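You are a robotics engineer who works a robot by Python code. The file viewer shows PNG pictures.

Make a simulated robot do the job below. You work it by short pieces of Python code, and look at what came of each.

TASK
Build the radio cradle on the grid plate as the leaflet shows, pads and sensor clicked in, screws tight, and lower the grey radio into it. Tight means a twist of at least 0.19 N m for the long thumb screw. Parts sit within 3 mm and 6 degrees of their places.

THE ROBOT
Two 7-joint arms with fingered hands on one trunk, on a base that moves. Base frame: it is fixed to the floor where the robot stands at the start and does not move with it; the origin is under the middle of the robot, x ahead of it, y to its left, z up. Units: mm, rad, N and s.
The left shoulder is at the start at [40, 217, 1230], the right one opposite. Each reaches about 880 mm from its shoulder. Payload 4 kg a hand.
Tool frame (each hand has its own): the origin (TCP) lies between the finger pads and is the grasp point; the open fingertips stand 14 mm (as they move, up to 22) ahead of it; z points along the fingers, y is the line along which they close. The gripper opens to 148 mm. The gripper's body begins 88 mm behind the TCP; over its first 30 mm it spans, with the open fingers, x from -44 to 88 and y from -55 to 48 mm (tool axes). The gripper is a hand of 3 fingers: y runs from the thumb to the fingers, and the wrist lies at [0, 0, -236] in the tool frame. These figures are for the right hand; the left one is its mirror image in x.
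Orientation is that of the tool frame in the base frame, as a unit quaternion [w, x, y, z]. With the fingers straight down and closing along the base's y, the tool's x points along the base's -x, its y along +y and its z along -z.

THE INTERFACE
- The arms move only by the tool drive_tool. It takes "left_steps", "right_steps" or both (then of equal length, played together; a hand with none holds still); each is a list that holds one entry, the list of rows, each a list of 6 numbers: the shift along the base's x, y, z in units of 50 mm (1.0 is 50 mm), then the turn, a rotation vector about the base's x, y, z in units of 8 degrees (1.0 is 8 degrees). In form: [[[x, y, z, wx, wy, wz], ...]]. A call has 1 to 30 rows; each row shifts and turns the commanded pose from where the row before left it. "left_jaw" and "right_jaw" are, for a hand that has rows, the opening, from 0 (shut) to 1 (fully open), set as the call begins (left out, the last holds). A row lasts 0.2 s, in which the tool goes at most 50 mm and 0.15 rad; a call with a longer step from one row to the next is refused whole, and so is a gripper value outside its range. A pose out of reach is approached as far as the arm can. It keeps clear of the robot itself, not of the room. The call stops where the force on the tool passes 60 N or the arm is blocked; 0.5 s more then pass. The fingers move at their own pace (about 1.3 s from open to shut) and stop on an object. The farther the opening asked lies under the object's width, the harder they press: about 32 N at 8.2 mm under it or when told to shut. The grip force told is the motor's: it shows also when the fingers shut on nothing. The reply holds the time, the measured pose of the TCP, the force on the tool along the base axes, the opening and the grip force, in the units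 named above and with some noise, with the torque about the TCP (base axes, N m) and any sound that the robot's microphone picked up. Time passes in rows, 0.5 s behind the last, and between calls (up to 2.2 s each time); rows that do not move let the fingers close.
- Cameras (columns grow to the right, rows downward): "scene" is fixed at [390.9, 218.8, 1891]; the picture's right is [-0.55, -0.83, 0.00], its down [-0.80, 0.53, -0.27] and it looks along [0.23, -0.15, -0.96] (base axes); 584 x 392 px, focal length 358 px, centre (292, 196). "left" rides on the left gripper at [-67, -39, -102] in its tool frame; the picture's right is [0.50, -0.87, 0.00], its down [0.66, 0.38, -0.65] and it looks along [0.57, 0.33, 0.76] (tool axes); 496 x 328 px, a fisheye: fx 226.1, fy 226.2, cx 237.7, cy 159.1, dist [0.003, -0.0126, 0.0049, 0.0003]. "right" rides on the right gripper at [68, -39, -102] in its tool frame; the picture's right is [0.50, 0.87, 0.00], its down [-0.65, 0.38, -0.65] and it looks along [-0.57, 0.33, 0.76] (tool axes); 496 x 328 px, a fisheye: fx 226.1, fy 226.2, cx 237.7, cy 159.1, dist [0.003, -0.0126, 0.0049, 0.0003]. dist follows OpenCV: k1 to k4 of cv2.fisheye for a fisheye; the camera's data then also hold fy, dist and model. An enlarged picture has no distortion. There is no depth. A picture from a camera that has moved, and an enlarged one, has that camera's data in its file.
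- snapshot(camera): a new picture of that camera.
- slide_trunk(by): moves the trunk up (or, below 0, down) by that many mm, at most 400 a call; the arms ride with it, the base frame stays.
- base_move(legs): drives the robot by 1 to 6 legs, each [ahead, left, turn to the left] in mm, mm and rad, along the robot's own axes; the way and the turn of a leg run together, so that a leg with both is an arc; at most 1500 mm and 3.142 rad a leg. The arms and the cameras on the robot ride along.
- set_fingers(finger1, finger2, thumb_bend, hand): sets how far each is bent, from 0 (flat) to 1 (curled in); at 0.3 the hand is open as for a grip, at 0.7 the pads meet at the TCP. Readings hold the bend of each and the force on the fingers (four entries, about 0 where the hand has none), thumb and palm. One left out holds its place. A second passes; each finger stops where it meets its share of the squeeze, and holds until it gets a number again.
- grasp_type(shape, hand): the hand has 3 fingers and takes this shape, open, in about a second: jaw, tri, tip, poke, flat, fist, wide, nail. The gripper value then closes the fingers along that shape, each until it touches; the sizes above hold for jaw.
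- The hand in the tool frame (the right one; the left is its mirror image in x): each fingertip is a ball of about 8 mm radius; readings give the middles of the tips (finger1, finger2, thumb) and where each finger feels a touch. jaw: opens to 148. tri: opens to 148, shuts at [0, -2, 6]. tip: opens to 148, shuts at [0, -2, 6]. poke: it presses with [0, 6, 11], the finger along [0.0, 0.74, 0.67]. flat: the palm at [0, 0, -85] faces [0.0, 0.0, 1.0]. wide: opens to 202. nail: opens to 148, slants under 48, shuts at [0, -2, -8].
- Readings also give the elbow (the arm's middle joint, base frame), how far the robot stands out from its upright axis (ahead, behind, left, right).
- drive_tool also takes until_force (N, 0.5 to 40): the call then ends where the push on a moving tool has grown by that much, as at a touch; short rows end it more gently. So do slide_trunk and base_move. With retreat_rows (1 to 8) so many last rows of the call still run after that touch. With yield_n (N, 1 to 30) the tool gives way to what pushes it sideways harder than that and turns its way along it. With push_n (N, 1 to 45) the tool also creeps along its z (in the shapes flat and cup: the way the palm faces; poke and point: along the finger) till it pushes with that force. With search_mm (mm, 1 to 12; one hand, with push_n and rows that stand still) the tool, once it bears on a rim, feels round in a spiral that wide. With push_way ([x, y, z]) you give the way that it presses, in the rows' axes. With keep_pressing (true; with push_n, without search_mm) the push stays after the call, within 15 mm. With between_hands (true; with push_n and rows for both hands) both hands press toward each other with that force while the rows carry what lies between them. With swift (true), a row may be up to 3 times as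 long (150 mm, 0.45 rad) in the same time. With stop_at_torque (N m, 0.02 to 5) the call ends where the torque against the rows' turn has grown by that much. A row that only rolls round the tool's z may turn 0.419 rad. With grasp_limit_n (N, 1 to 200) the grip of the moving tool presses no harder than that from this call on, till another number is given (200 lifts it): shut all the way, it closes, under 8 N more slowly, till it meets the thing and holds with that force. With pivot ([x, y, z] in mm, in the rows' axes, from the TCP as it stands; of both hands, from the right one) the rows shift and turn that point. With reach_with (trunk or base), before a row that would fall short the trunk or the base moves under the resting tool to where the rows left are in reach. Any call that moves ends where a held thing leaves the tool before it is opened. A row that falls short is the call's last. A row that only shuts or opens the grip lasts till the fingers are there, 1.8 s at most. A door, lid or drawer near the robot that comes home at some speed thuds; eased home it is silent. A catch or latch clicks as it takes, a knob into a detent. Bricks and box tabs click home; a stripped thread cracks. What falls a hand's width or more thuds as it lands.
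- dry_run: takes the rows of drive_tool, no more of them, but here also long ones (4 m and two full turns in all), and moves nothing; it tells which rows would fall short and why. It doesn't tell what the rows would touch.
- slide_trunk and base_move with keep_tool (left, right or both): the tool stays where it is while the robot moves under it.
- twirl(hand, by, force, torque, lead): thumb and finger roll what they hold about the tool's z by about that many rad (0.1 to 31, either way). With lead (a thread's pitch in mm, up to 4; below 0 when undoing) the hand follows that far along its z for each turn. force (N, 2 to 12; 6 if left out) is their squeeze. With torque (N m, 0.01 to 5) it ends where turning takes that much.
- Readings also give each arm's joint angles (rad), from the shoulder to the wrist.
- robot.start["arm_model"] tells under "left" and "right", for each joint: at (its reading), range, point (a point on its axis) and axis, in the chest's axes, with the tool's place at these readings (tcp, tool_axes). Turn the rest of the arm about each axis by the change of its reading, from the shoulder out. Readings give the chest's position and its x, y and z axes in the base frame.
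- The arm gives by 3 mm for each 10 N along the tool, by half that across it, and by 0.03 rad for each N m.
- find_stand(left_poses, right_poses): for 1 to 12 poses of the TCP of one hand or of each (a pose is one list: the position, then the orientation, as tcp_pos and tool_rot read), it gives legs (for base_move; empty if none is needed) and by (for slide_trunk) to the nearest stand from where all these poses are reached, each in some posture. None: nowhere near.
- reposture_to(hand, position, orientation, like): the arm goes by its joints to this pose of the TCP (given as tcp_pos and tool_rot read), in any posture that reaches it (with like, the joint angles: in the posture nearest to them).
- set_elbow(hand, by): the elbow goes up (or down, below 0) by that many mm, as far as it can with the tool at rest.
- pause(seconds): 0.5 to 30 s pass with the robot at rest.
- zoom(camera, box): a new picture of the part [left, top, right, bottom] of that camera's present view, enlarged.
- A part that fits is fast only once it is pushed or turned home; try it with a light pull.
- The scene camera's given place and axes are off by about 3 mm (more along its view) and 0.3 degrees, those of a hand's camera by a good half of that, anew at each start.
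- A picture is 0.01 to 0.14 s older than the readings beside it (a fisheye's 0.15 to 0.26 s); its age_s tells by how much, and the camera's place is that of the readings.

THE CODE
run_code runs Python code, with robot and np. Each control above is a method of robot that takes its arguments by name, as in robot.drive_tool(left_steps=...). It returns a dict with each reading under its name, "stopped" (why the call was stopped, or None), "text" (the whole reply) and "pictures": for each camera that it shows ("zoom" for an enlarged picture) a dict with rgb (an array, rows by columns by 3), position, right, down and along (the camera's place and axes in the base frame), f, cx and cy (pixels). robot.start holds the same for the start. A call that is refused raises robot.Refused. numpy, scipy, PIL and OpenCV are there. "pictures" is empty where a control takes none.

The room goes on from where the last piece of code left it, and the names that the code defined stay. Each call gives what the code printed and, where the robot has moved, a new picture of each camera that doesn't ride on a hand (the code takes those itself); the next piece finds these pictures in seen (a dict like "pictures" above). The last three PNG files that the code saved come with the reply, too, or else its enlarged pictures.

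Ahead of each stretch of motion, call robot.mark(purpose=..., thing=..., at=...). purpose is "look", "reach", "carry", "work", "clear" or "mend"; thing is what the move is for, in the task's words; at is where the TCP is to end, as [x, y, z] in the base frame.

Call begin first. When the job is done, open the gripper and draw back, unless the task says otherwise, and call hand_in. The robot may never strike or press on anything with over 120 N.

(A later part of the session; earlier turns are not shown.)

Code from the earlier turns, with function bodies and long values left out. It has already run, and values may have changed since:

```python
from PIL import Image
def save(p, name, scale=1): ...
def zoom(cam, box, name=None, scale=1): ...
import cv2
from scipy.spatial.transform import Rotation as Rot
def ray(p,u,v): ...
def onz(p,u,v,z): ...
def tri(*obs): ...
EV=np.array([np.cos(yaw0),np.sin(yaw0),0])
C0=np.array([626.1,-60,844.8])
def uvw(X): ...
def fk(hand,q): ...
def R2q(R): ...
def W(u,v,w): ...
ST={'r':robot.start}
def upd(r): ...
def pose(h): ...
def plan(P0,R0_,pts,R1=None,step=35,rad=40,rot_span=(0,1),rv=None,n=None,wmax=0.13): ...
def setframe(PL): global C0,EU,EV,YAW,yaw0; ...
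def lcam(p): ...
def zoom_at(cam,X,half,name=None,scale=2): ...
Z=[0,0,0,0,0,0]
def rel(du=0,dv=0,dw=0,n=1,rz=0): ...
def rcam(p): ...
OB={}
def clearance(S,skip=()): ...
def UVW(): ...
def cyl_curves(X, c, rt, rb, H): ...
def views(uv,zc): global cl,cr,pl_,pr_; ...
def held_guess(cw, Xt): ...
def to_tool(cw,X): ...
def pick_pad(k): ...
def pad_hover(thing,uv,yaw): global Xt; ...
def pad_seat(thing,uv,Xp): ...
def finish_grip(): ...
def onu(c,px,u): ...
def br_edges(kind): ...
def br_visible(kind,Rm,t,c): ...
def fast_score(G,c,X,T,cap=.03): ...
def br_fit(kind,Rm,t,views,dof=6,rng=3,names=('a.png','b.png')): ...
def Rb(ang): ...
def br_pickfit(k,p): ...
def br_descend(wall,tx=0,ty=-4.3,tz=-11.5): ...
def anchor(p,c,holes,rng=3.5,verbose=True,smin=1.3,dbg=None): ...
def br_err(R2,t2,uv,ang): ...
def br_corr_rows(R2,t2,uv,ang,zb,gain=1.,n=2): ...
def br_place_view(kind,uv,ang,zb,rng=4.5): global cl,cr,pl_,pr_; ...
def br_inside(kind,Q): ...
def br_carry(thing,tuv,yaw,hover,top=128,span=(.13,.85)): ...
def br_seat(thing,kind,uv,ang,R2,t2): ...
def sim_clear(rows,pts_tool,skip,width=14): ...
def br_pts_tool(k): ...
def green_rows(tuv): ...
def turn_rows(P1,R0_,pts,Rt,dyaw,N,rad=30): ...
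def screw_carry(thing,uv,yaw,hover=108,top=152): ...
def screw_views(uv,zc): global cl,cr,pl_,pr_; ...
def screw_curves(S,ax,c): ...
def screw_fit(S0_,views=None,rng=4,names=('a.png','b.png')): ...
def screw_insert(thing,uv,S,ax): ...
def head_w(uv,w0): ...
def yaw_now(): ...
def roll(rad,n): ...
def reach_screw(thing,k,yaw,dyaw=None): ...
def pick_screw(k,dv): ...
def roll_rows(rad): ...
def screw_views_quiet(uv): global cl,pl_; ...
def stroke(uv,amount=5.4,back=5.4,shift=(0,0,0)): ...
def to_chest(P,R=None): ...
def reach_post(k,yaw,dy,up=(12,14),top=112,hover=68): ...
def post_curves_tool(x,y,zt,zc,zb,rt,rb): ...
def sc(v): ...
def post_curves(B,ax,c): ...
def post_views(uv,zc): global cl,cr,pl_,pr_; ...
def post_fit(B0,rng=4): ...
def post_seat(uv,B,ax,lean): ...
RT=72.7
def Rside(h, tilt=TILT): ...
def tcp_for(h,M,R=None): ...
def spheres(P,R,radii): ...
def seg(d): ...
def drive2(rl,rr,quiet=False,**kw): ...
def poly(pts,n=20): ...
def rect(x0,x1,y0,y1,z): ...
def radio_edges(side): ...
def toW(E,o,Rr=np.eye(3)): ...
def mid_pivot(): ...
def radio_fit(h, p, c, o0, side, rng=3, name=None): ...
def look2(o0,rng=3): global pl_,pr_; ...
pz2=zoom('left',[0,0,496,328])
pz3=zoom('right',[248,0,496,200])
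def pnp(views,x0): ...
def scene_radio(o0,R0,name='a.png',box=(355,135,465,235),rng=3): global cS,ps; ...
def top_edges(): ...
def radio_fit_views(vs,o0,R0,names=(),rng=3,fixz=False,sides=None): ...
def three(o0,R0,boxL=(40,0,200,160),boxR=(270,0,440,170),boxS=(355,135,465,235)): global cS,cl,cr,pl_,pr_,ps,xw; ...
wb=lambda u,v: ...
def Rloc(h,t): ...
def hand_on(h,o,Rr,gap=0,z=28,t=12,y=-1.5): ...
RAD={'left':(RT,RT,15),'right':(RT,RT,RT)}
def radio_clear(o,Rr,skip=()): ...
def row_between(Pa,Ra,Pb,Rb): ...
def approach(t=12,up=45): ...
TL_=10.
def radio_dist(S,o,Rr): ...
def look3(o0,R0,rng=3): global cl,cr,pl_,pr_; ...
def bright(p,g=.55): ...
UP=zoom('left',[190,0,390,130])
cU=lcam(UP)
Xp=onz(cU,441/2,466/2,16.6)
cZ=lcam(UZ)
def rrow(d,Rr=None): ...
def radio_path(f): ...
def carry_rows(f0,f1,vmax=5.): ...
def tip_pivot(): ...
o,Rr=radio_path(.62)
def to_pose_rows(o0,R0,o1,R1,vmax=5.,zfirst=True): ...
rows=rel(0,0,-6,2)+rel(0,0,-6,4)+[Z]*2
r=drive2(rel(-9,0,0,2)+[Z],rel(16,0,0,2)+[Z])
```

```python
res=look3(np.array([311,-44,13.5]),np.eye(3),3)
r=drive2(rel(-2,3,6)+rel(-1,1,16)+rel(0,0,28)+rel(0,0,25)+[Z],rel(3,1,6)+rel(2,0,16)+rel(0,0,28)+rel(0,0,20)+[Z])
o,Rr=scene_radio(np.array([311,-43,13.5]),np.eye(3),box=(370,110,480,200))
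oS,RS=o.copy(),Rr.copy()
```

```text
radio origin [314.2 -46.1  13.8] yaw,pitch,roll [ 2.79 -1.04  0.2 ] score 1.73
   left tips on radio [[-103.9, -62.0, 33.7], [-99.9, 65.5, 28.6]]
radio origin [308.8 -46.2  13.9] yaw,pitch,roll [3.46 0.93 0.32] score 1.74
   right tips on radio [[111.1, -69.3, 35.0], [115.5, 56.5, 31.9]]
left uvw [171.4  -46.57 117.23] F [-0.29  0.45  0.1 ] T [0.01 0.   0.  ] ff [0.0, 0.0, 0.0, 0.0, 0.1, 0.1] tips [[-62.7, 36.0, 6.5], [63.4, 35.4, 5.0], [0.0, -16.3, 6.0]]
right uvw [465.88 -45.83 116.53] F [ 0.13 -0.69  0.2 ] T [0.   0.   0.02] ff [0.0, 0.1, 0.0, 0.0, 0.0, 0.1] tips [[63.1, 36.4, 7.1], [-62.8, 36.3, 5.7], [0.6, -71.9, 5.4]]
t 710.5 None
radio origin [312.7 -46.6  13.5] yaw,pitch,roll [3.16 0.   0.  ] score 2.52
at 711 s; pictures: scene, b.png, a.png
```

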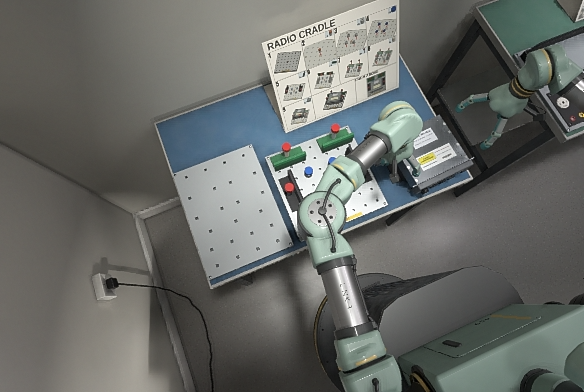

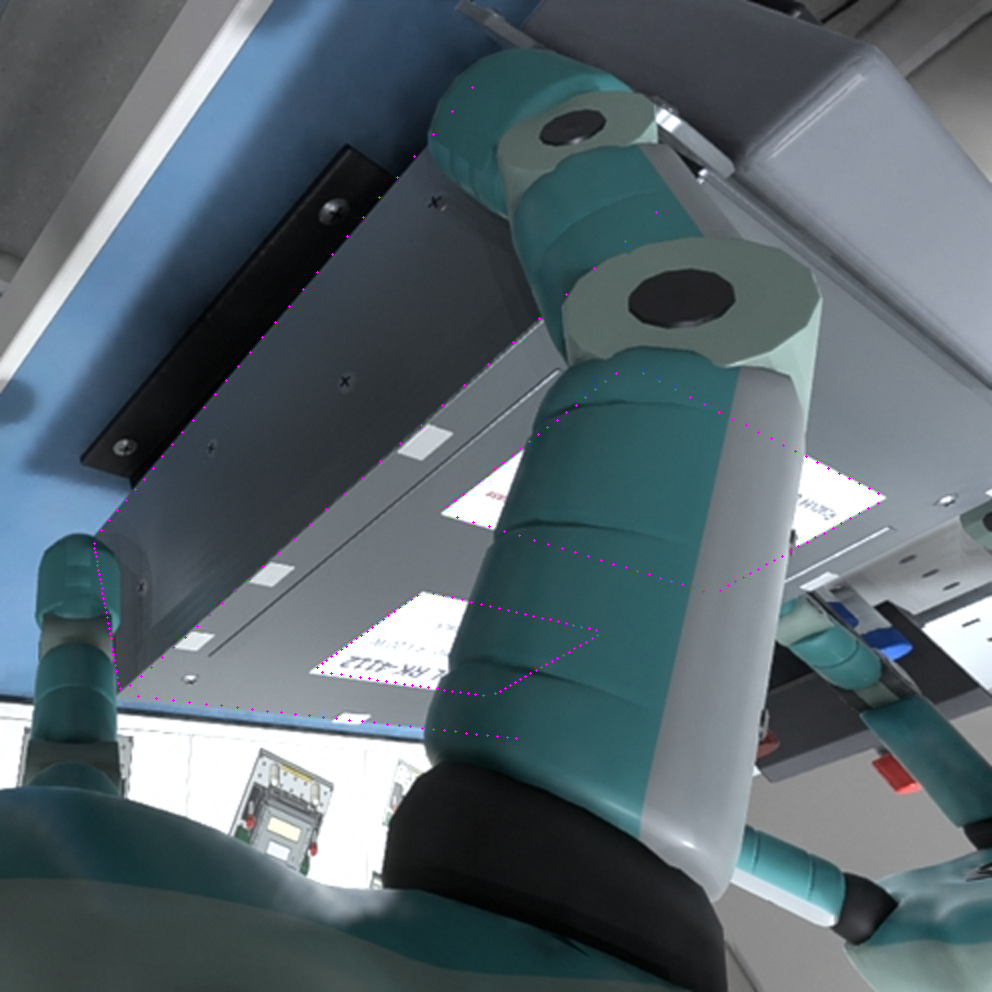

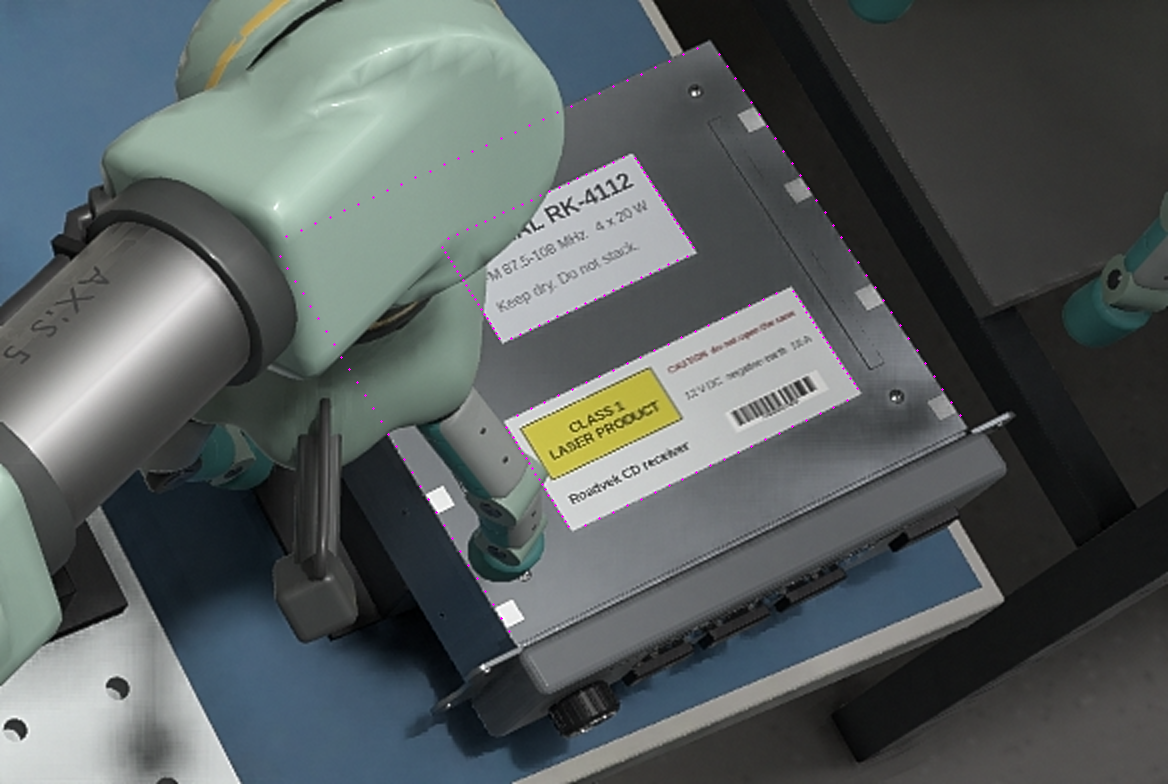

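```python
def onv(c,a,b,v):
    o,d=ray(c,a,b); t=(v-(o-C0)@EV)/(d@EV); return uvw(o+t*d)
for n,(a,b),v in [('top edge',(100,750),-172),('top edge2',(20,712),-172),('slab bottom',(100,657),-172),('bar bottom',(100,640),-140),('bar bottom b',(100,640),-107),('slab bottom r',(700,862),-172),('bar bottom r',(700,850),-140)]: print(n,onv(cU,a/2,b/2,v).round(0))
save(bright(UP,.7),'a.png',2)
# post ends
for n,(a,b) in {'base centre':(500,448),'peg tip':(513,402),'chamfer centre':(438,643)}.items(): print(n,uvw(onz(cZ,a/2,b/2,16.6)).round(1))
th=np.radians(26.8)
z=np.array([0,np.sin(th),-np.cos(th)]); y=np.array([0,-np.cos(th),-np.sin(th)]); Rf=UVW().T@np.c_[np.cross(y,z),y,z]
Mf=W(-70,102,19-C0[2]); Pf=Mf-Rf@np.array([0,14,6.])
print(robot.find_stand(left_poses=[[*map(float,Pf),*map(float,R2q(Rf))]])['text'])
print(ST['r']['chest position'],ST['r']['robot x, y, heading'],ST['r']['stands out'])
```

```text
top edge [ 123. -172.  -18.]
top edge2 [ 145. -172.  -21.]
slab bottom [ 133. -172.  -50.]
bar bottom [ 141. -140.  -91.]
bar bottom b [ 147. -107. -128.]
slab bottom r [ -61. -172.  -61.]
bar bottom r [ -95. -140. -103.]
base centre [ -66.2   96.5 -823.1]
peg tip [ -63.9   87.1 -823.1]
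chamfer centre [ -75.1  139.2 -823.1]
legs: [[225.0, 150.0, 0.0], [0.0, 0.0, -1.571]]
by: -400.0
[61.2, -6.1, 1231.1] [58.5, 0.6, -0.192] [613.0, 276.0, 276.0, 577.0]
at 711 s; pictures: scene, a.png
```

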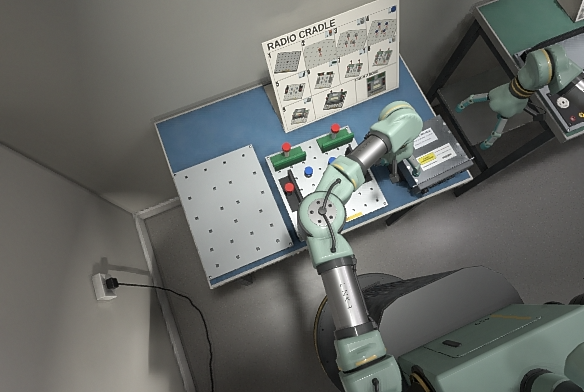

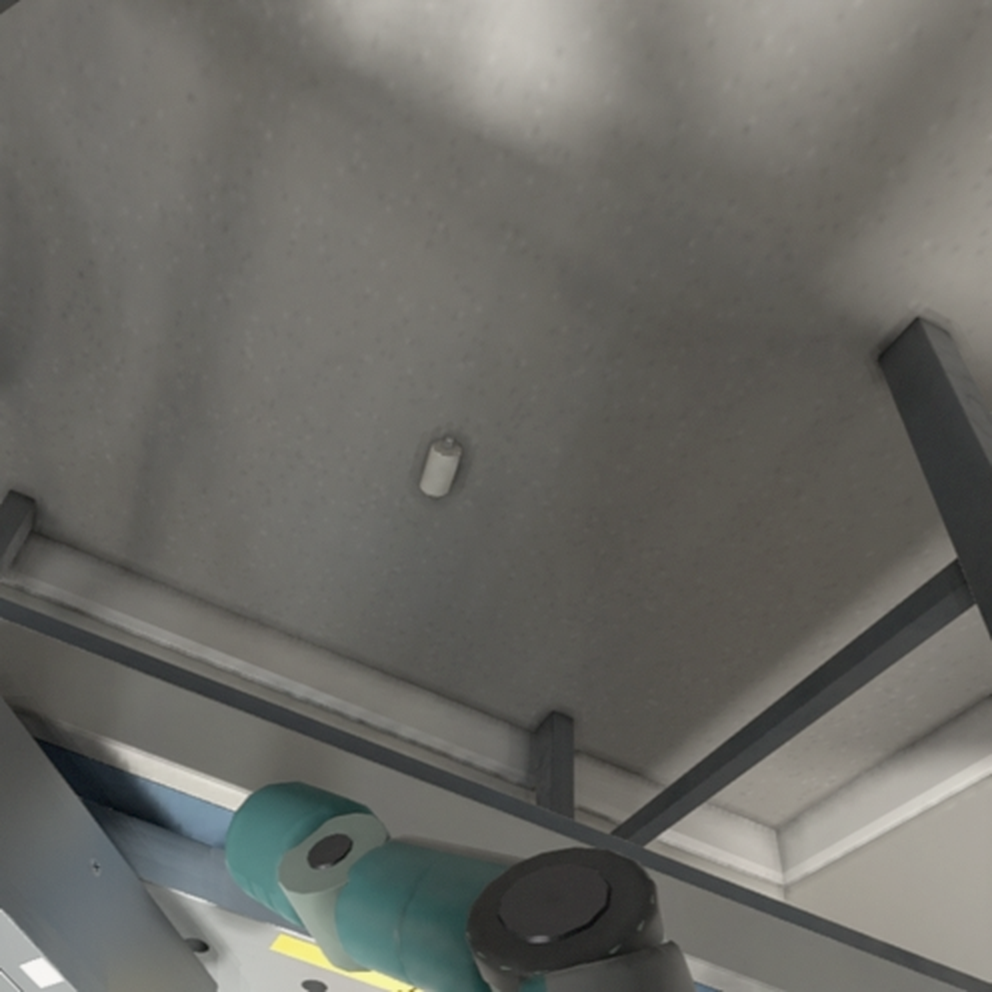

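```python
def chestRP(): return np.array(ST['r']['chest position'],float),np.array(ST['r']['chest axes'],float)
SHL=np.array([34,215.9,1.1])
def floor_pose_chest(D,ang=23.3,bend=0,side=1):
    # fingers' midpoint at distance D from the shoulder, abducted by ang; thumb on the far side
    a=np.radians(ang); th=np.radians(ang+3.3+bend)
    M=SHL*[1,side,1]+D*np.array([0,side*np.sin(a),-np.cos(a)])
    z=np.array([0,side*np.sin(th),-np.cos(th)]); y=np.array([0,-side*np.cos(th),-np.sin(th)]); R=np.c_[np.cross(y,z),y,z]
    return M-R@np.array([0,14,6.]),R
def from_chest(p,R=None):
    c,A=chestRP(); return (c+p@A) if R is None else (c+p@A,A.T@R)
P0,R0_=pose('left'); print(to_chest(P0))
via=[from_chest(np.array(v,float)) for v in((380,150,-260),(250,380,-450))]
Pa,Ra=from_chest(*floor_pose_chest(780))
rows=plan(P0,R0_,via+[Pa],Ra,n=10,rad=80); P=Pa
for D in (820,850,865,872,878,882,886):
    P2,_=from_chest(*floor_pose_chest(D)); rows.append(row_between(P,Ra,P2,Ra)); P=P2
print(robot.dry_run(left_steps=[[list(map(float,x)) for x in rows]])['text'])
```

```text
[ 526.6  -116.4  -271.25]
every row is in reach
left fingertips at the last pose, as now bent (base frame): [[132.0, 539.0, 410.0], [256.0, 514.0, 410.0], [203.0, 572.0, 433.0]]
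at 711 s; pictures: scene
```

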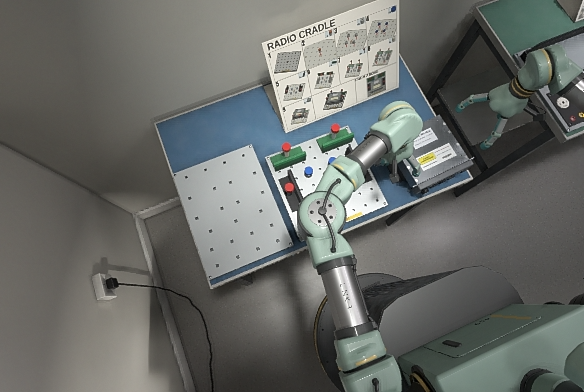

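```python
def probe(ang,Ds,bend=0):
    Pa,Ra=from_chest(*floor_pose_chest(780,ang,bend))
    rows=plan(P0,R0_,via+[Pa],Ra,n=8,rad=80); P=Pa
    for D in Ds:
        P2,_=from_chest(*floor_pose_chest(D,ang,bend)); rows.append(row_between(P,Ra,P2,Ra)); P=P2
    print(ang,bend,Ds,robot.dry_run(left_steps=[[list(map(float,x)) for x in rows]])['text'][:900])
probe(23.3,(850,880,890,895,900,910,920,940))
probe(90,(850,870,878,884,890,895,900,910))
```

```text
23.3 0 (850, 880, 890, 895, 900, 910, 920, 940) left hand would fall short: row 12, 13, 14, 15, 16 (row 12: the arm is stretched; short by 4.0 mm and 0.0 rad; the last pose is in reach with the trunk moved by -150.0 mm; with reach_with the robot looks for a place from which the rows are in reach)
left fingertips at the last pose, as now bent (base frame): [[136.0, 560.0, 361.0], [260.0, 535.0, 360.0], [207.0, 593.0, 384.0]]
90 0 (850, 870, 878, 884, 890, 895, 900, 910) left hand would fall short: row 14, 15, 16 (row 14: the arm is stretched; short by 4.0 mm and 0.0 rad; no clear posture reaches the last pose from here; it does with the base 71.0 mm ahead and 71.0 to the left; with reach_with the robot looks for a place from which the rows are in reach)
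left fingertips at the last pose, as now bent (base frame): [[246.0, 1106.0, 1213.0], [370.0, 1082.0, 1212.0], [308.0, 1091.0, 1265.0]]
at 711 s; pictures: scene
```

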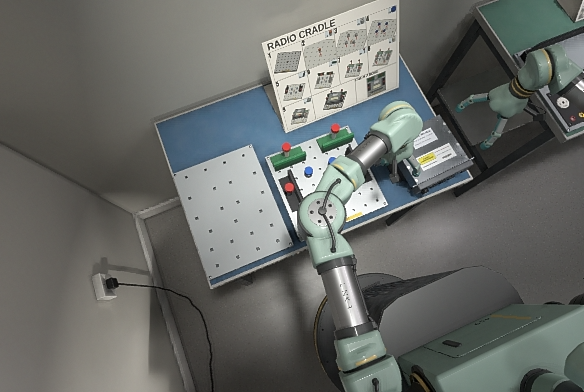

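```python
def floor_map(views,u0=-900,u1=1300,v0=-1500,v1=400,s=2.2):
    U,V=np.meshgrid(np.arange(u0,u1,s),np.arange(v1,v0,-s)); X=(C0+np.stack([U,V,0*U-C0[2]],-1).reshape(-1,3)@UVW())
    outs=[]
    for p,c in views:
        d=(X-c['position'])@np.array([c['right'],c['down'],c['along']]).T
        q=d[:,:2]/np.maximum(d[:,2:],1e-3)*p['f']+[p['cx'],p['cy']]
        im=cv2.remap(bright(p,.7)['rgb'],q[:,0].reshape(U.shape).astype(np.float32),q[:,1].reshape(U.shape).astype(np.float32),cv2.INTER_LINEAR); outs.append(im)
    return outs
pa=zoom('left',[0,0,200,130]); pb=zoom('right',[0,0,230,150]); pc=zoom('right',[140,0,360,60]); 
outs=floor_map([(pa,lcam(pa)),(pb,rcam(pb)),(pc,rcam(pc))])
for im,nm in zip(outs,'abc'):
    for u in range(-500,1300,500): cv2.line(im,(int((u+900)/2.2),0),(int((u+900)/2.2),2000),(255,255,0),1)
    for v in range(-1500,400,500): cv2.line(im,(0,int((400-v)/2.2)),(2000,int((400-v)/2.2)),(255,255,0),1)
    Image.fromarray(im).save(nm+'.png')
```

```text
at 711 s; pictures: a.png, b.png, c.png
```

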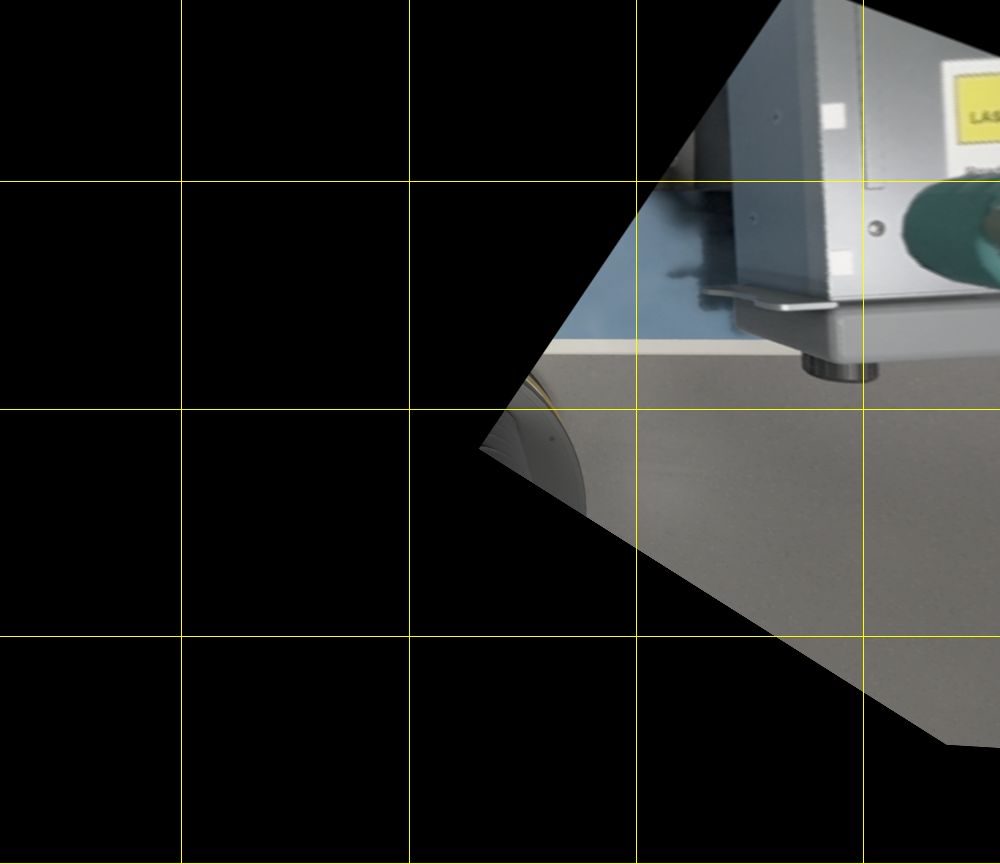

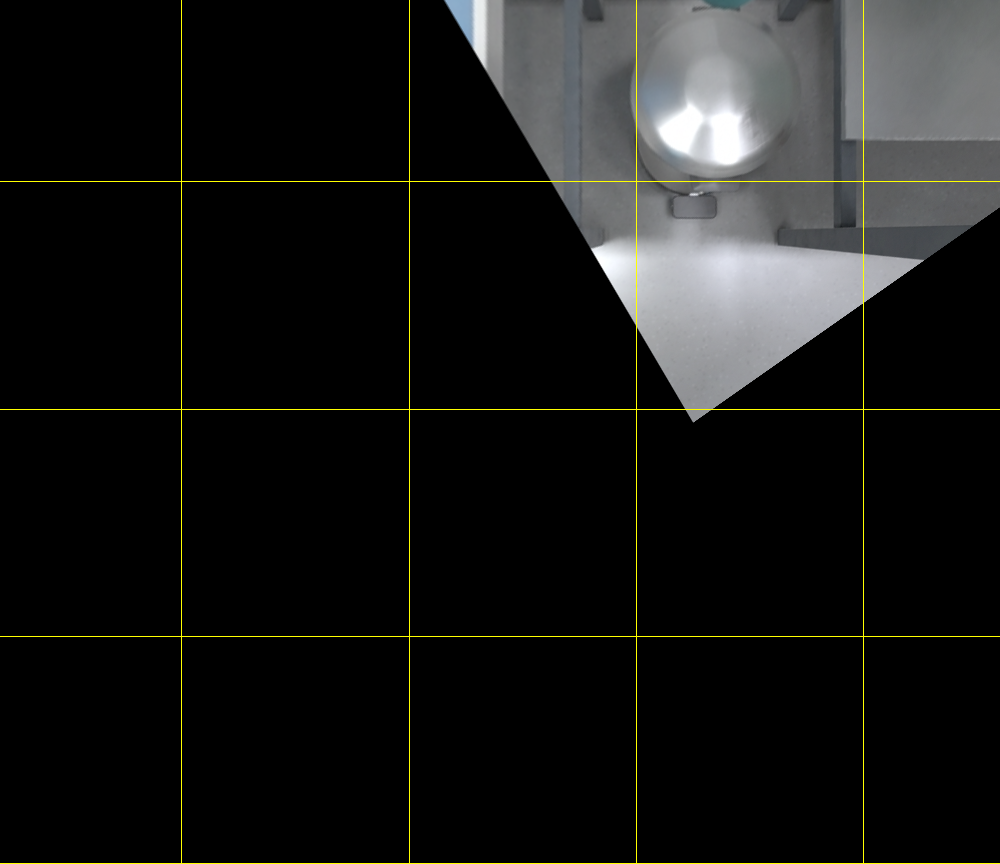

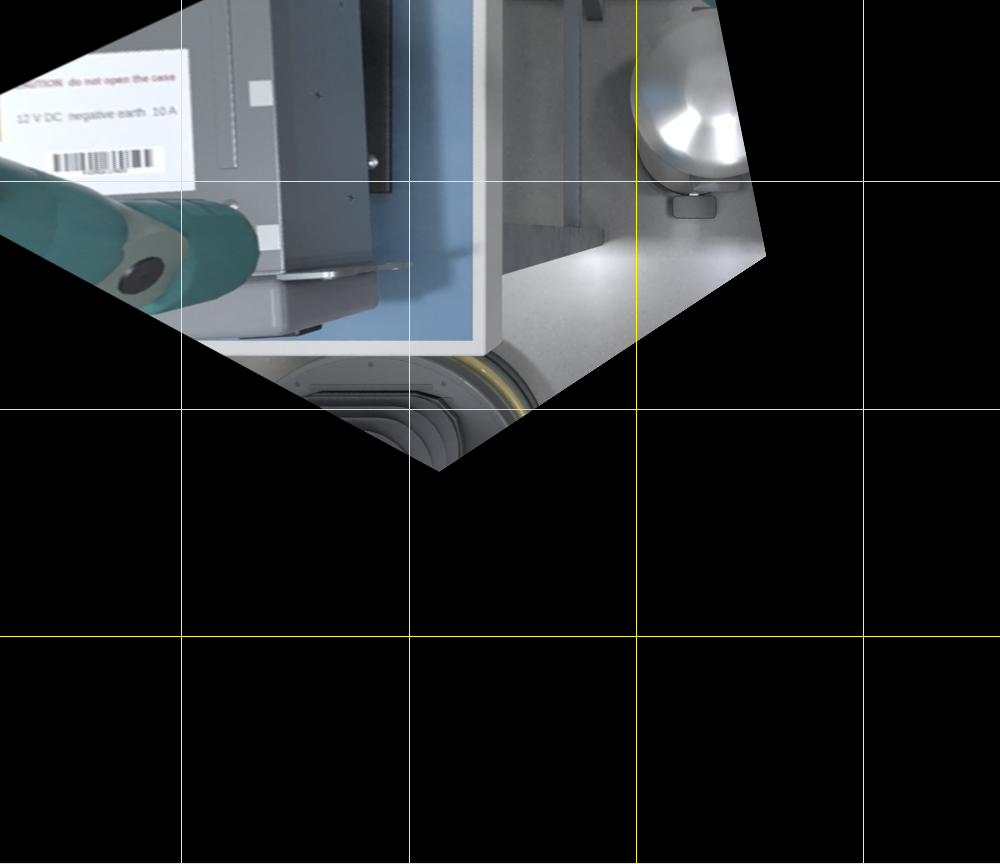

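```python
P0,R0_=pose('left'); Q0,S0_=pose('right'); print(to_chest(Q0))
via=[from_chest(np.array(v,float)) for v in((340,120,-265),(230,370,-440))]
Pa,Ra=from_chest(*floor_pose_chest(850,9))
rl=plan(P0,R0_,via+[Pa],Ra,rad=90,step=48,rot_span=(.3,1)); n=len(rl)
m=12; rr=plan(Q0,S0_,[from_chest(np.array([340,-300,-240.]))],None,n=m)+[Z]*(n-m)
print(n,robot.dry_run(left_steps=[rl],right_steps=[[list(map(float,x)) for x in rr]])['text'][:600])
P,R=P0,R0_; ds=[]
OB['radio']=[('b',oS[0],oS[1],3.2,-107,107,-115,83,65)]
for x in rl:
    P=P+np.array(x[:3])*50; R=Rot.from_rotvec(np.array(x[3:])*np.radians(8)).as_matrix()@R
    S=spheres(P,R,(RT,RT,45)); ds.append(clearance(S)[0])
print(np.array(ds))
```

```text
[ 527.36 -410.87 -271.27]
28 every row is in reach
left fingertips at the last pose, as now bent (base frame): [[91.0, 324.0, 389.0], [214.0, 299.0, 389.0], [162.0, 361.0, 400.0]]
right fingertips at the last pose, as now bent (base frame): [[283.0, -317.0, 991.0], [407.0, -337.0, 987.0], [327.0, -433.0, 972.0]]
[ 36.6  40.3  39.4  43.5  53.   63.8  75.1  82.3  74.9  61.1  61.1  71.2  62.6  66.2  80.4  99.5 120.4 141.  160.9 180.2 198.7 216.3 232.9 248.2 262.3 275.
 286.1 295.4]
at 711 s; pictures: scene
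```

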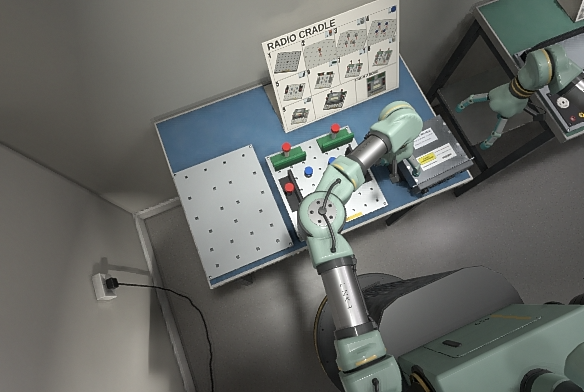

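```python
robot.mark(purpose='mend',thing='cream post',at=Pf.tolist())
r=drive2(rl+[Z],rr+[Z],left_jaw=0.45)
def arm_pts(h='left'):
    q=np.array(ST['r'][h+'_joint angles']); P,R,pts=fk(h,q); return q,P,pts
q,P,pts=arm_pts(); print('q',q,'fk',P,'read',to_chest(pose('left')[0]),'elbow',to_chest(r['left_elbow']),'wrist',pts[5]); print(r['stands out'],r['chest position'],r['trunk travel left (down, up)'],r['left_shape'],r['right_joint angles'],to_chest(r['right_elbow']))
a=robot.snapshot(camera='left')['pictures']['left']; save(bright(a,.7),'a.png',2)
```

```text
left uvw [-307.54 -540.74 -437.27] F [-0.22  0.06 -0.2 ] T [ 0.   -0.02  0.  ] ff [0.1, 0.0, 0.0, 0.0, 0.0, 0.0] tips [[-35.8, 20.3, 5.5], [36.3, 19.7, 5.7], [-0.9, -41.0, 5.6]]
right uvw [ 353.71 -231.61  149.93] F [-0.06  0.29  0.3 ] T [-0.03 -0.06 -0.01] ff [0.0, 0.1, 0.0, 0.1, 0.1, 0.0] tips [[63.1, 36.4, 7.1], [-62.8, 36.3, 5.7], [0.6, -71.9, 5.4]]
t 717.3 None
q [ 0.12  0.53 -1.91  0.91  0.19 -0.67  0.45] fk [  33.57  358.94 -827.5 ] read [  36.45  360.39 -829.34] elbow [  67.38  376.53 -327.88] wrist [  32.3   308.49 -597.26]
[425.0, 276.0, 447.0, 626.0] [58.0, -3.2, 1231.6] [-402.0, 103.0] tip [1.241, 1.246, -1.204, 2.278, -2.121, 1.904, 1.946] [ 176.97 -554.14  -35.28]
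at 717 s; pictures: scene, a.png
```

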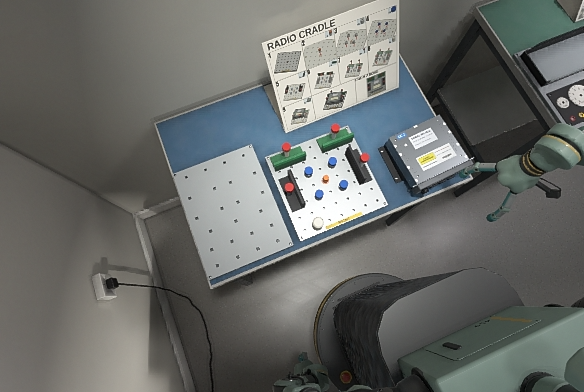

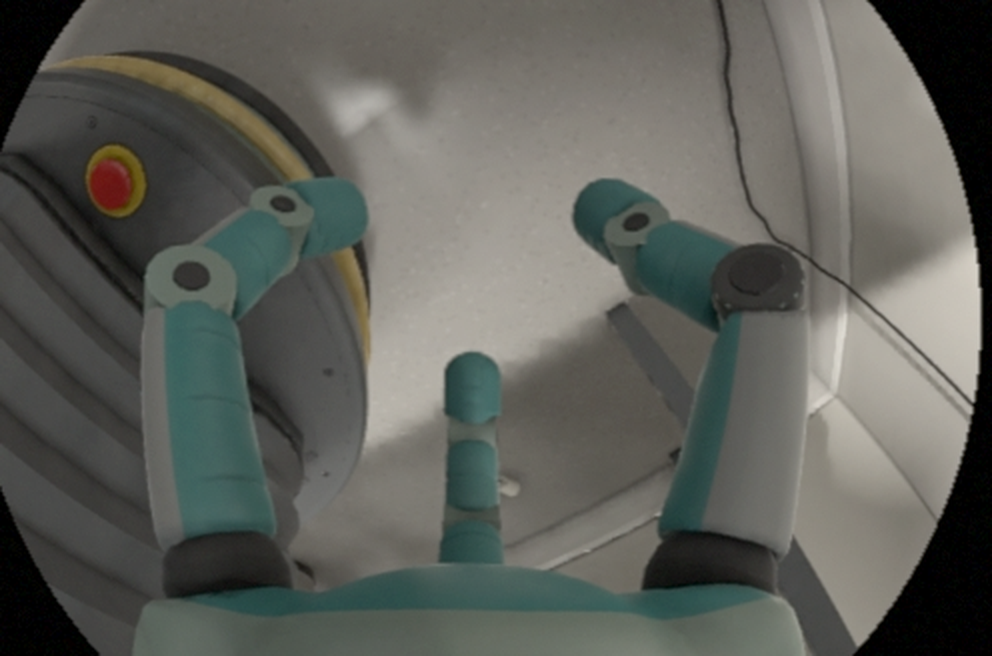

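```python
UZ2=zoom_at('left',Xp,16); cZ2=lcam(UZ2); save(bright(UZ2),'a.png',2)
pb=zoom('left',[130,0,370,160]); save(bright(pb,.7),'b.png',2)
im=floor_map([(pb,lcam(pb))])[0]
for u in range(-500,1300,500): cv2.line(im,(int((u+900)/2.2),0),(int((u+900)/2.2),2000),(255,255,0),1)
for v in range(-1500,400,500): cv2.line(im,(0,int((400-v)/2.2)),(2000,int((400-v)/2.2)),(255,255,0),1)
Image.fromarray(im).save('c.png')
```

```text
at 717 s; pictures: a.png, b.png, c.png
```

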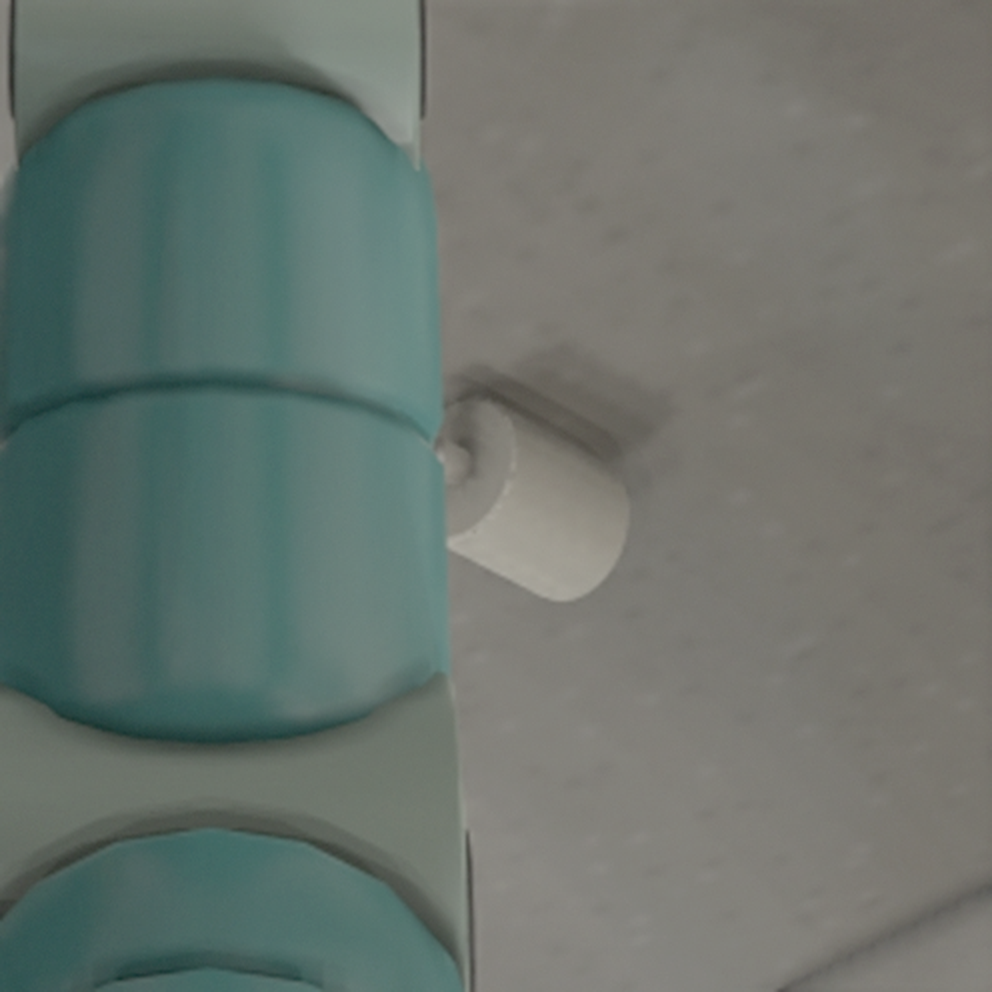

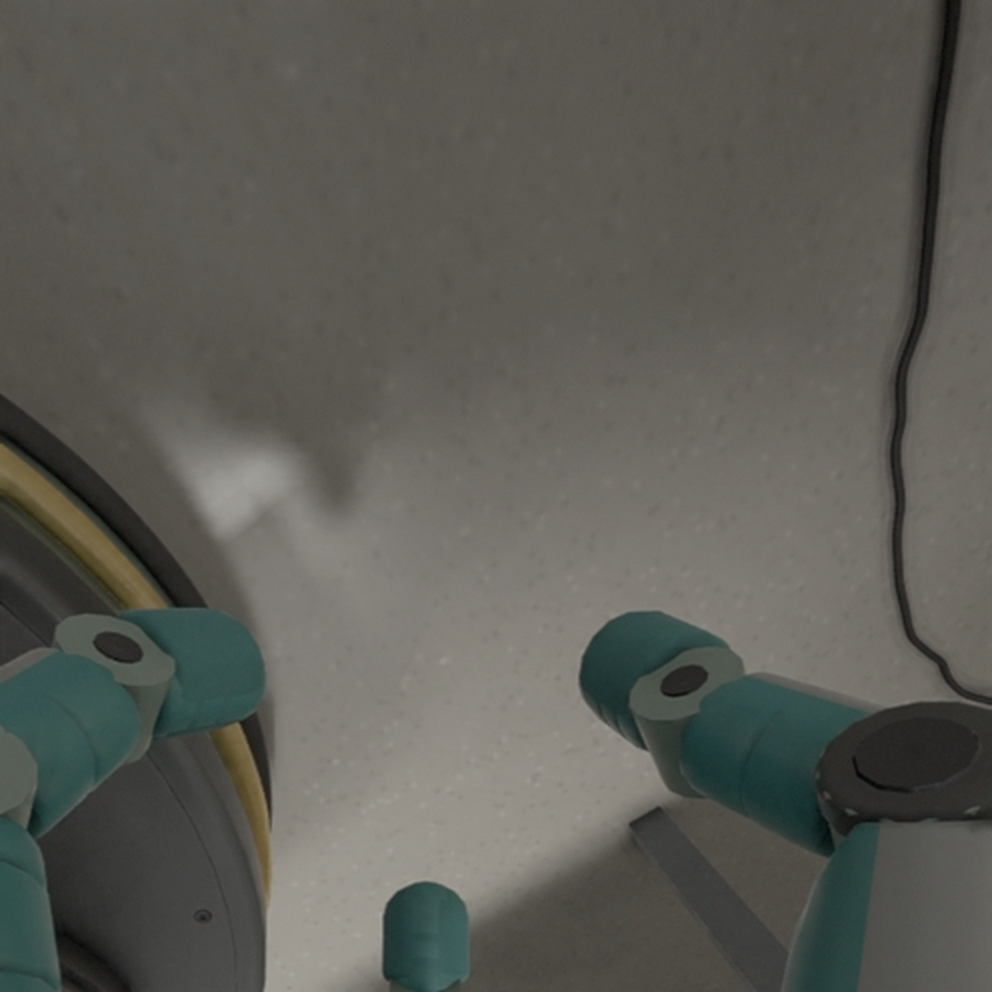

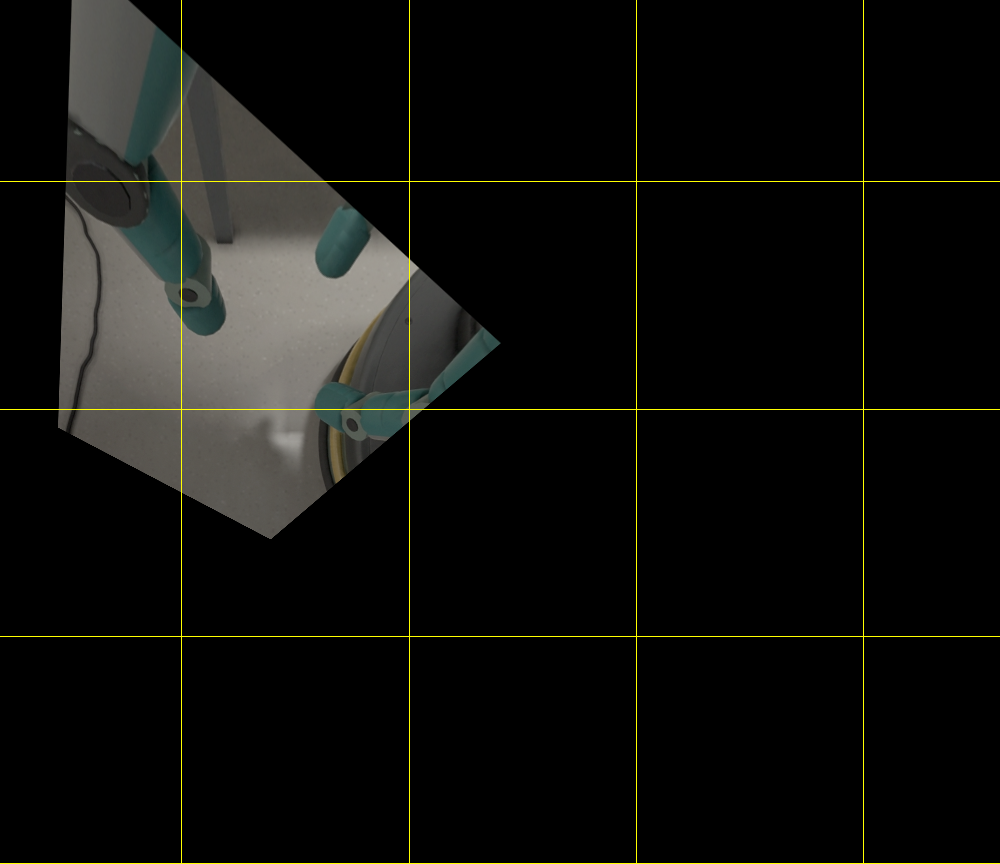

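```python
X,e=tri((cZ,250,224),(cZ2,233,233.5)); print('base centre',uvw(X),X[2],e,'| on floor',uvw(onz(cZ2,233,233.5,16.6)),'chamfer',uvw(onz(cZ2,578/2,530/2,16.6)))
c=lcam(pz2)
for a_,b_ in((40,400),(130,445),(215,480),(0,370)): print(uvw(onz(c,a_/2,b_/2,0)).round(0))
c=rcam(pz3)
print([uvw(onz(c,a_/2,b_/2,0)).round(0) for a_,b_ in((100,5),(300,5),(500,5),(580,5))])
print(robot.start['pictures'].keys())
pc=zoom('left',[0,0,250,130]); save(bright(pc,.7),'a.png',2)
pd=zoom('right',[230,0,496,110]); save(bright(pd,.7),'b.png',2)
im=floor_map([(pd,rcam(pd))],v0=-2000,s=2.6)[0]; Image.fromarray(im).save('c.png')
```

```text
base centre [ -68.15   97.66 -821.31] 18.359020305156562 [2.7683632659044313, 2.768363265904376] | on floor [ -68.78  103.19 -823.07] chamfer [ -76.44  144.94 -823.07]
[2619. -979. -840.]
[2560. -621. -840.]
[2385. -211. -840.]
[ 2536. -1112.  -840.]
[array([1138., -101., -840.]), array([ 812., -300., -840.]), array([ 458., -515., -840.]), array([ 308., -607., -840.])]
dict_keys(['scene', 'right', 'left'])
at 717 s; pictures: a.png, b.png, c.png
```

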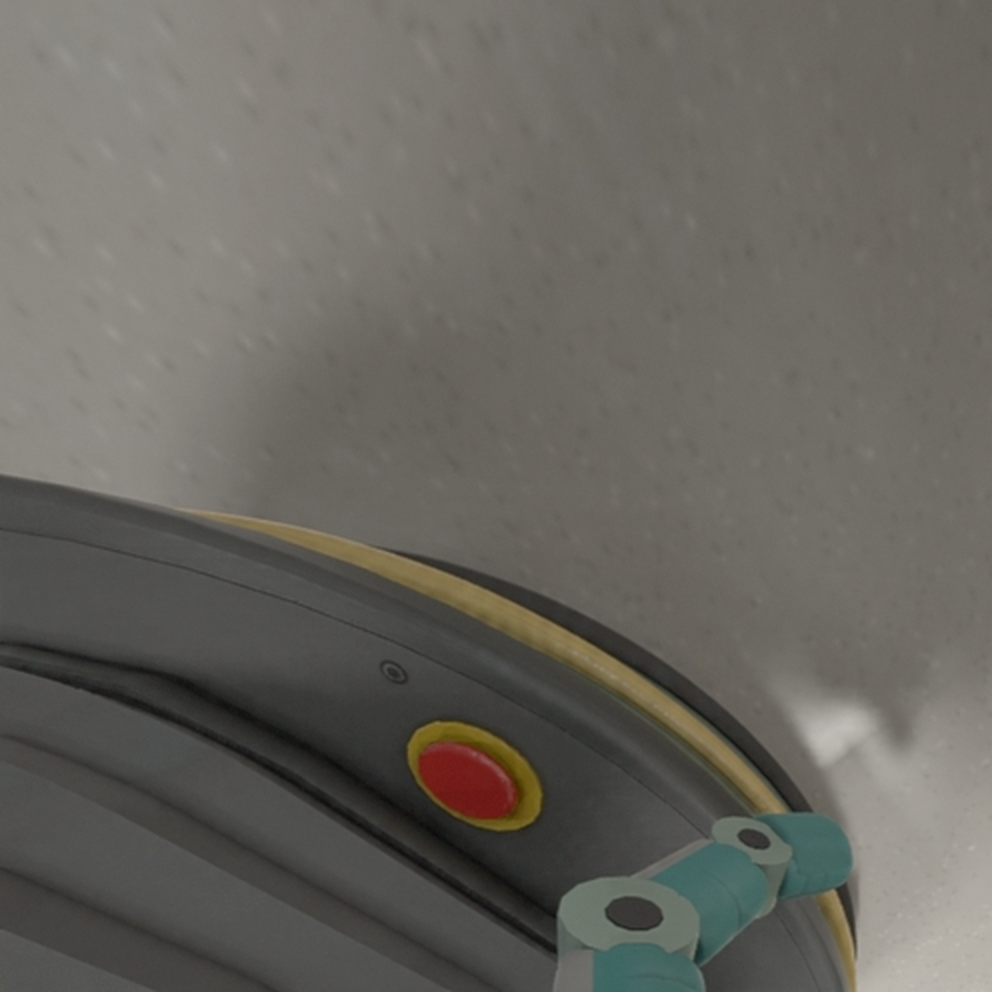

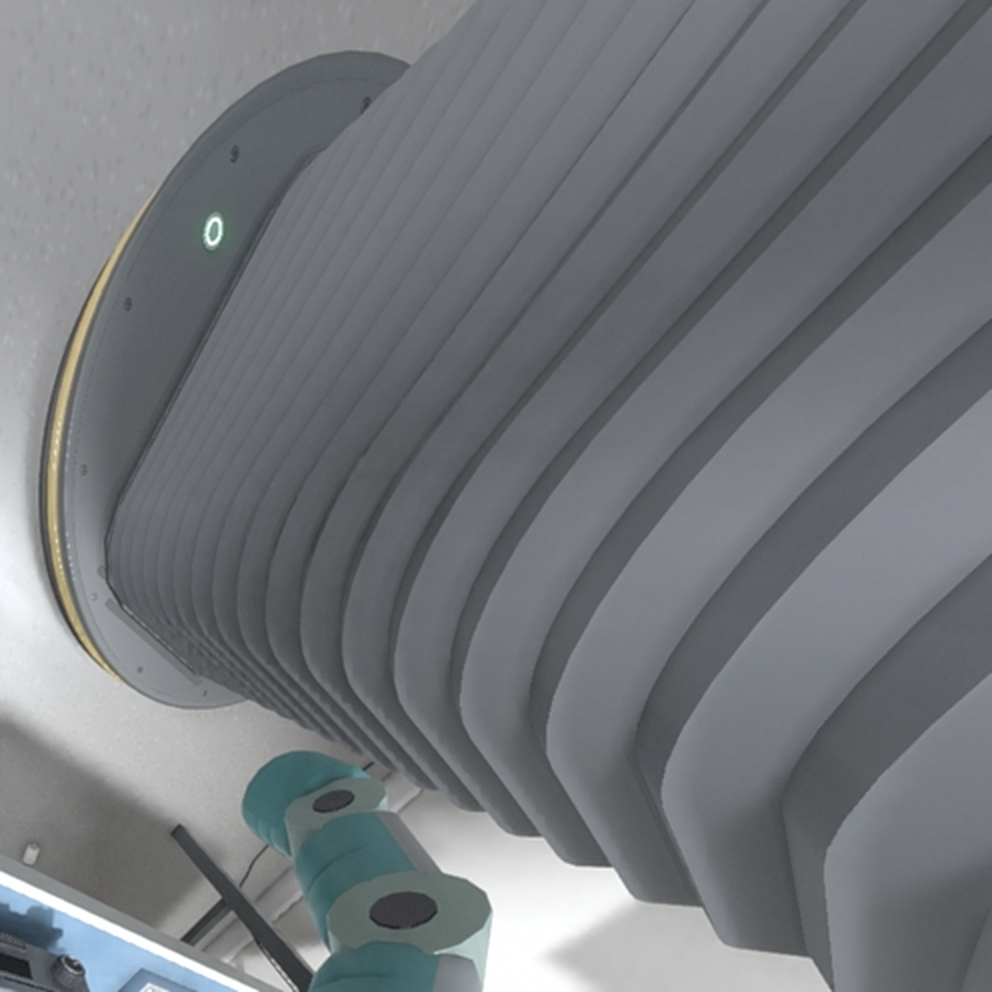

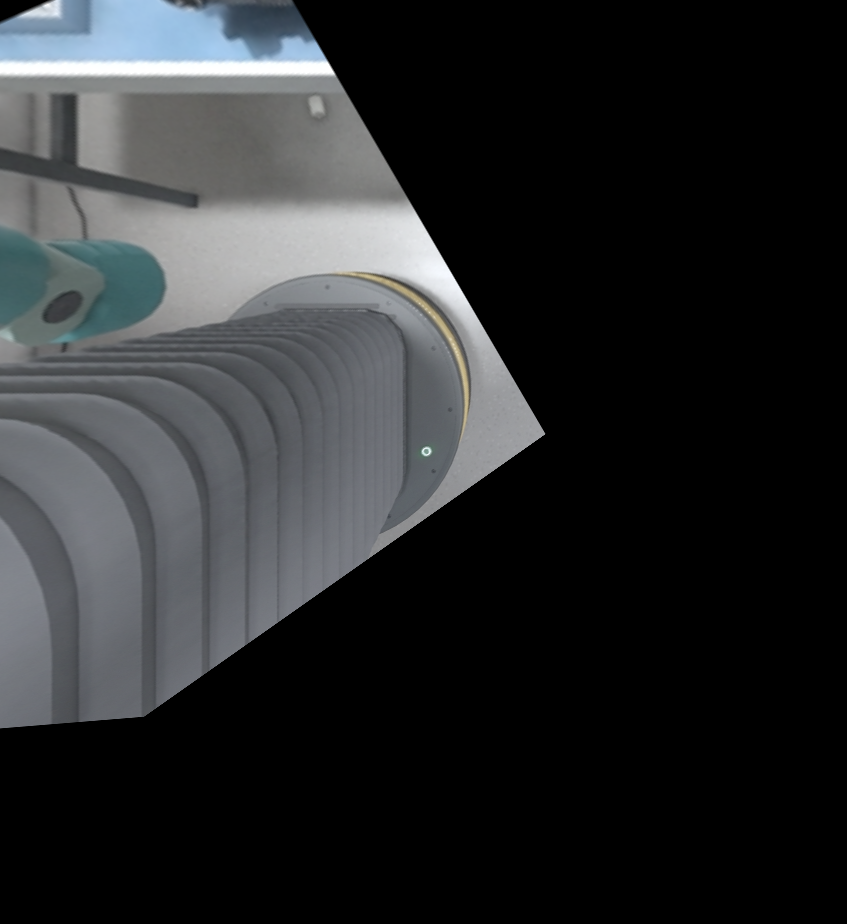

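```python
def base_state():
    x,y,h=ST['r']['robot x, y, heading']; return uvw(np.array([x,y,C0[2]]))[:2],h-np.radians(YAW)
def leg_to(uv,heading):
    c,h=base_state(); d=np.array(uv)-c; th=heading-h
    # plate frame: heading 0 faces +v, left is -u
    hm=h+th/2; fwd=np.array([-np.sin(hm),np.cos(hm)]); left=np.array([-np.cos(hm),-np.sin(hm)]); k=np.sinc(th/2/np.pi)
    return [float(d@fwd/k),float(d@left/k),float(th)]
def bm(legs,**kw):
    r=upd(robot.base_move(legs=legs,**kw)); c,h=base_state()
    print('t',r['clock'],r['stopped'],'base uv',c,'heading',round(np.degrees(h),2),'shoulder',uvw(from_chest(SHL)),'out',r['stands out'],[l for l in r['text'].split('\n') if 'leant' in l or 'heard' in l or 'bump' in l]); return r
leg=leg_to((-100,-690),-np.pi/2); print(leg)
r=bm([leg])
```

```text
[-207.19015347425366, 27.491593791540865, -1.5691899181153188]
t 724.5 stopped in leg 1: the robot was blocked (the scanner: something stands in an arm's way); the commanded pose is now the measured one base uv [ -17.83 -677.99] heading -55.1 shoulder [-110.78 -481.34  392.99] out [425.0, 276.0, 447.0, 626.0] []
at 725 s; pictures: scene
```

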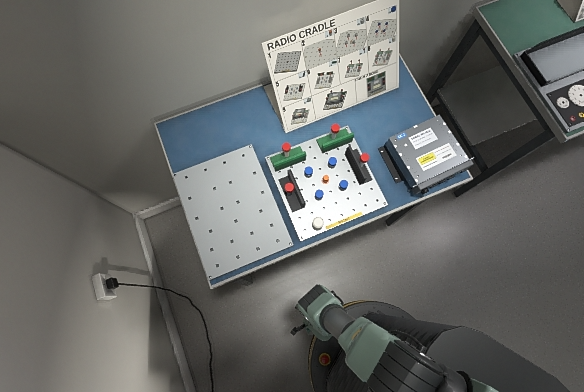

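```python
print(r['text'][-900:])
print(uvw(np.array(r['right_elbow'])),uvw(np.array(r['left_elbow'])),uvw(pose('right')[0]))
b=robot.snapshot(camera='right')['pictures']['right']; save(bright(b,.8),'a.png',2)
pd=zoom('right',[0,0,260,130]); save(bright(pd,.7),'b.png',2)
pe=zoom('right',[140,0,400,130]); save(bright(pe,.7),'c.png',2)
```

```text
176.8, 905.2]
right_tcp_pos: [-165.3, -352.0, 989.7]
right_tool_rot: [0.029, 0.532, 0.843, 0.074]
right_force: [-0.4, 0.3, 0.7]
right_torque: [-0.01, 0.02, -0.03]
right_width: 129.7
right_gripper_force: 0.0
right_shape: jaw
right_bend: [0.35, 0.35, 0.35]
right_finger forces: [0.0, 0.1, 0.0, 0.0, 0.0, 0.1]
right_fingertips: [[63.1, 36.4, 7.1], [-62.8, 36.3, 5.7], [0.6, -71.9, 5.4]]
right_joint angles: [1.241, 1.246, -1.204, 2.278, -2.121, 1.904, 1.946]
right_elbow: [-463.8, -300.1, 1198.2]
trunk travel left (down, up): [-402.0, 104.0]
robot x, y, heading: [-29.2, 86.1, -1.152]
stands out: [425.0, 276.0, 447.0, 626.0]
chest position: [-29.6, 83.5, 1231.5]
chest axes: [[0.4063, -0.9137, -0.0022], [0.9137, 0.4063, 0.0006], [0.0004, -0.0022, 1.0]]
stops so far: 1
stopped in leg 1: the robot was blocked (the scanner: something stands in an arm's way); the commanded pose is now the measured one
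[  443.64 -1031.65   358.53] [-176.74 -332.73   65.53] [ 438.11 -728.72  150.03]
at 725 s; pictures: a.png, b.png, c.png
```

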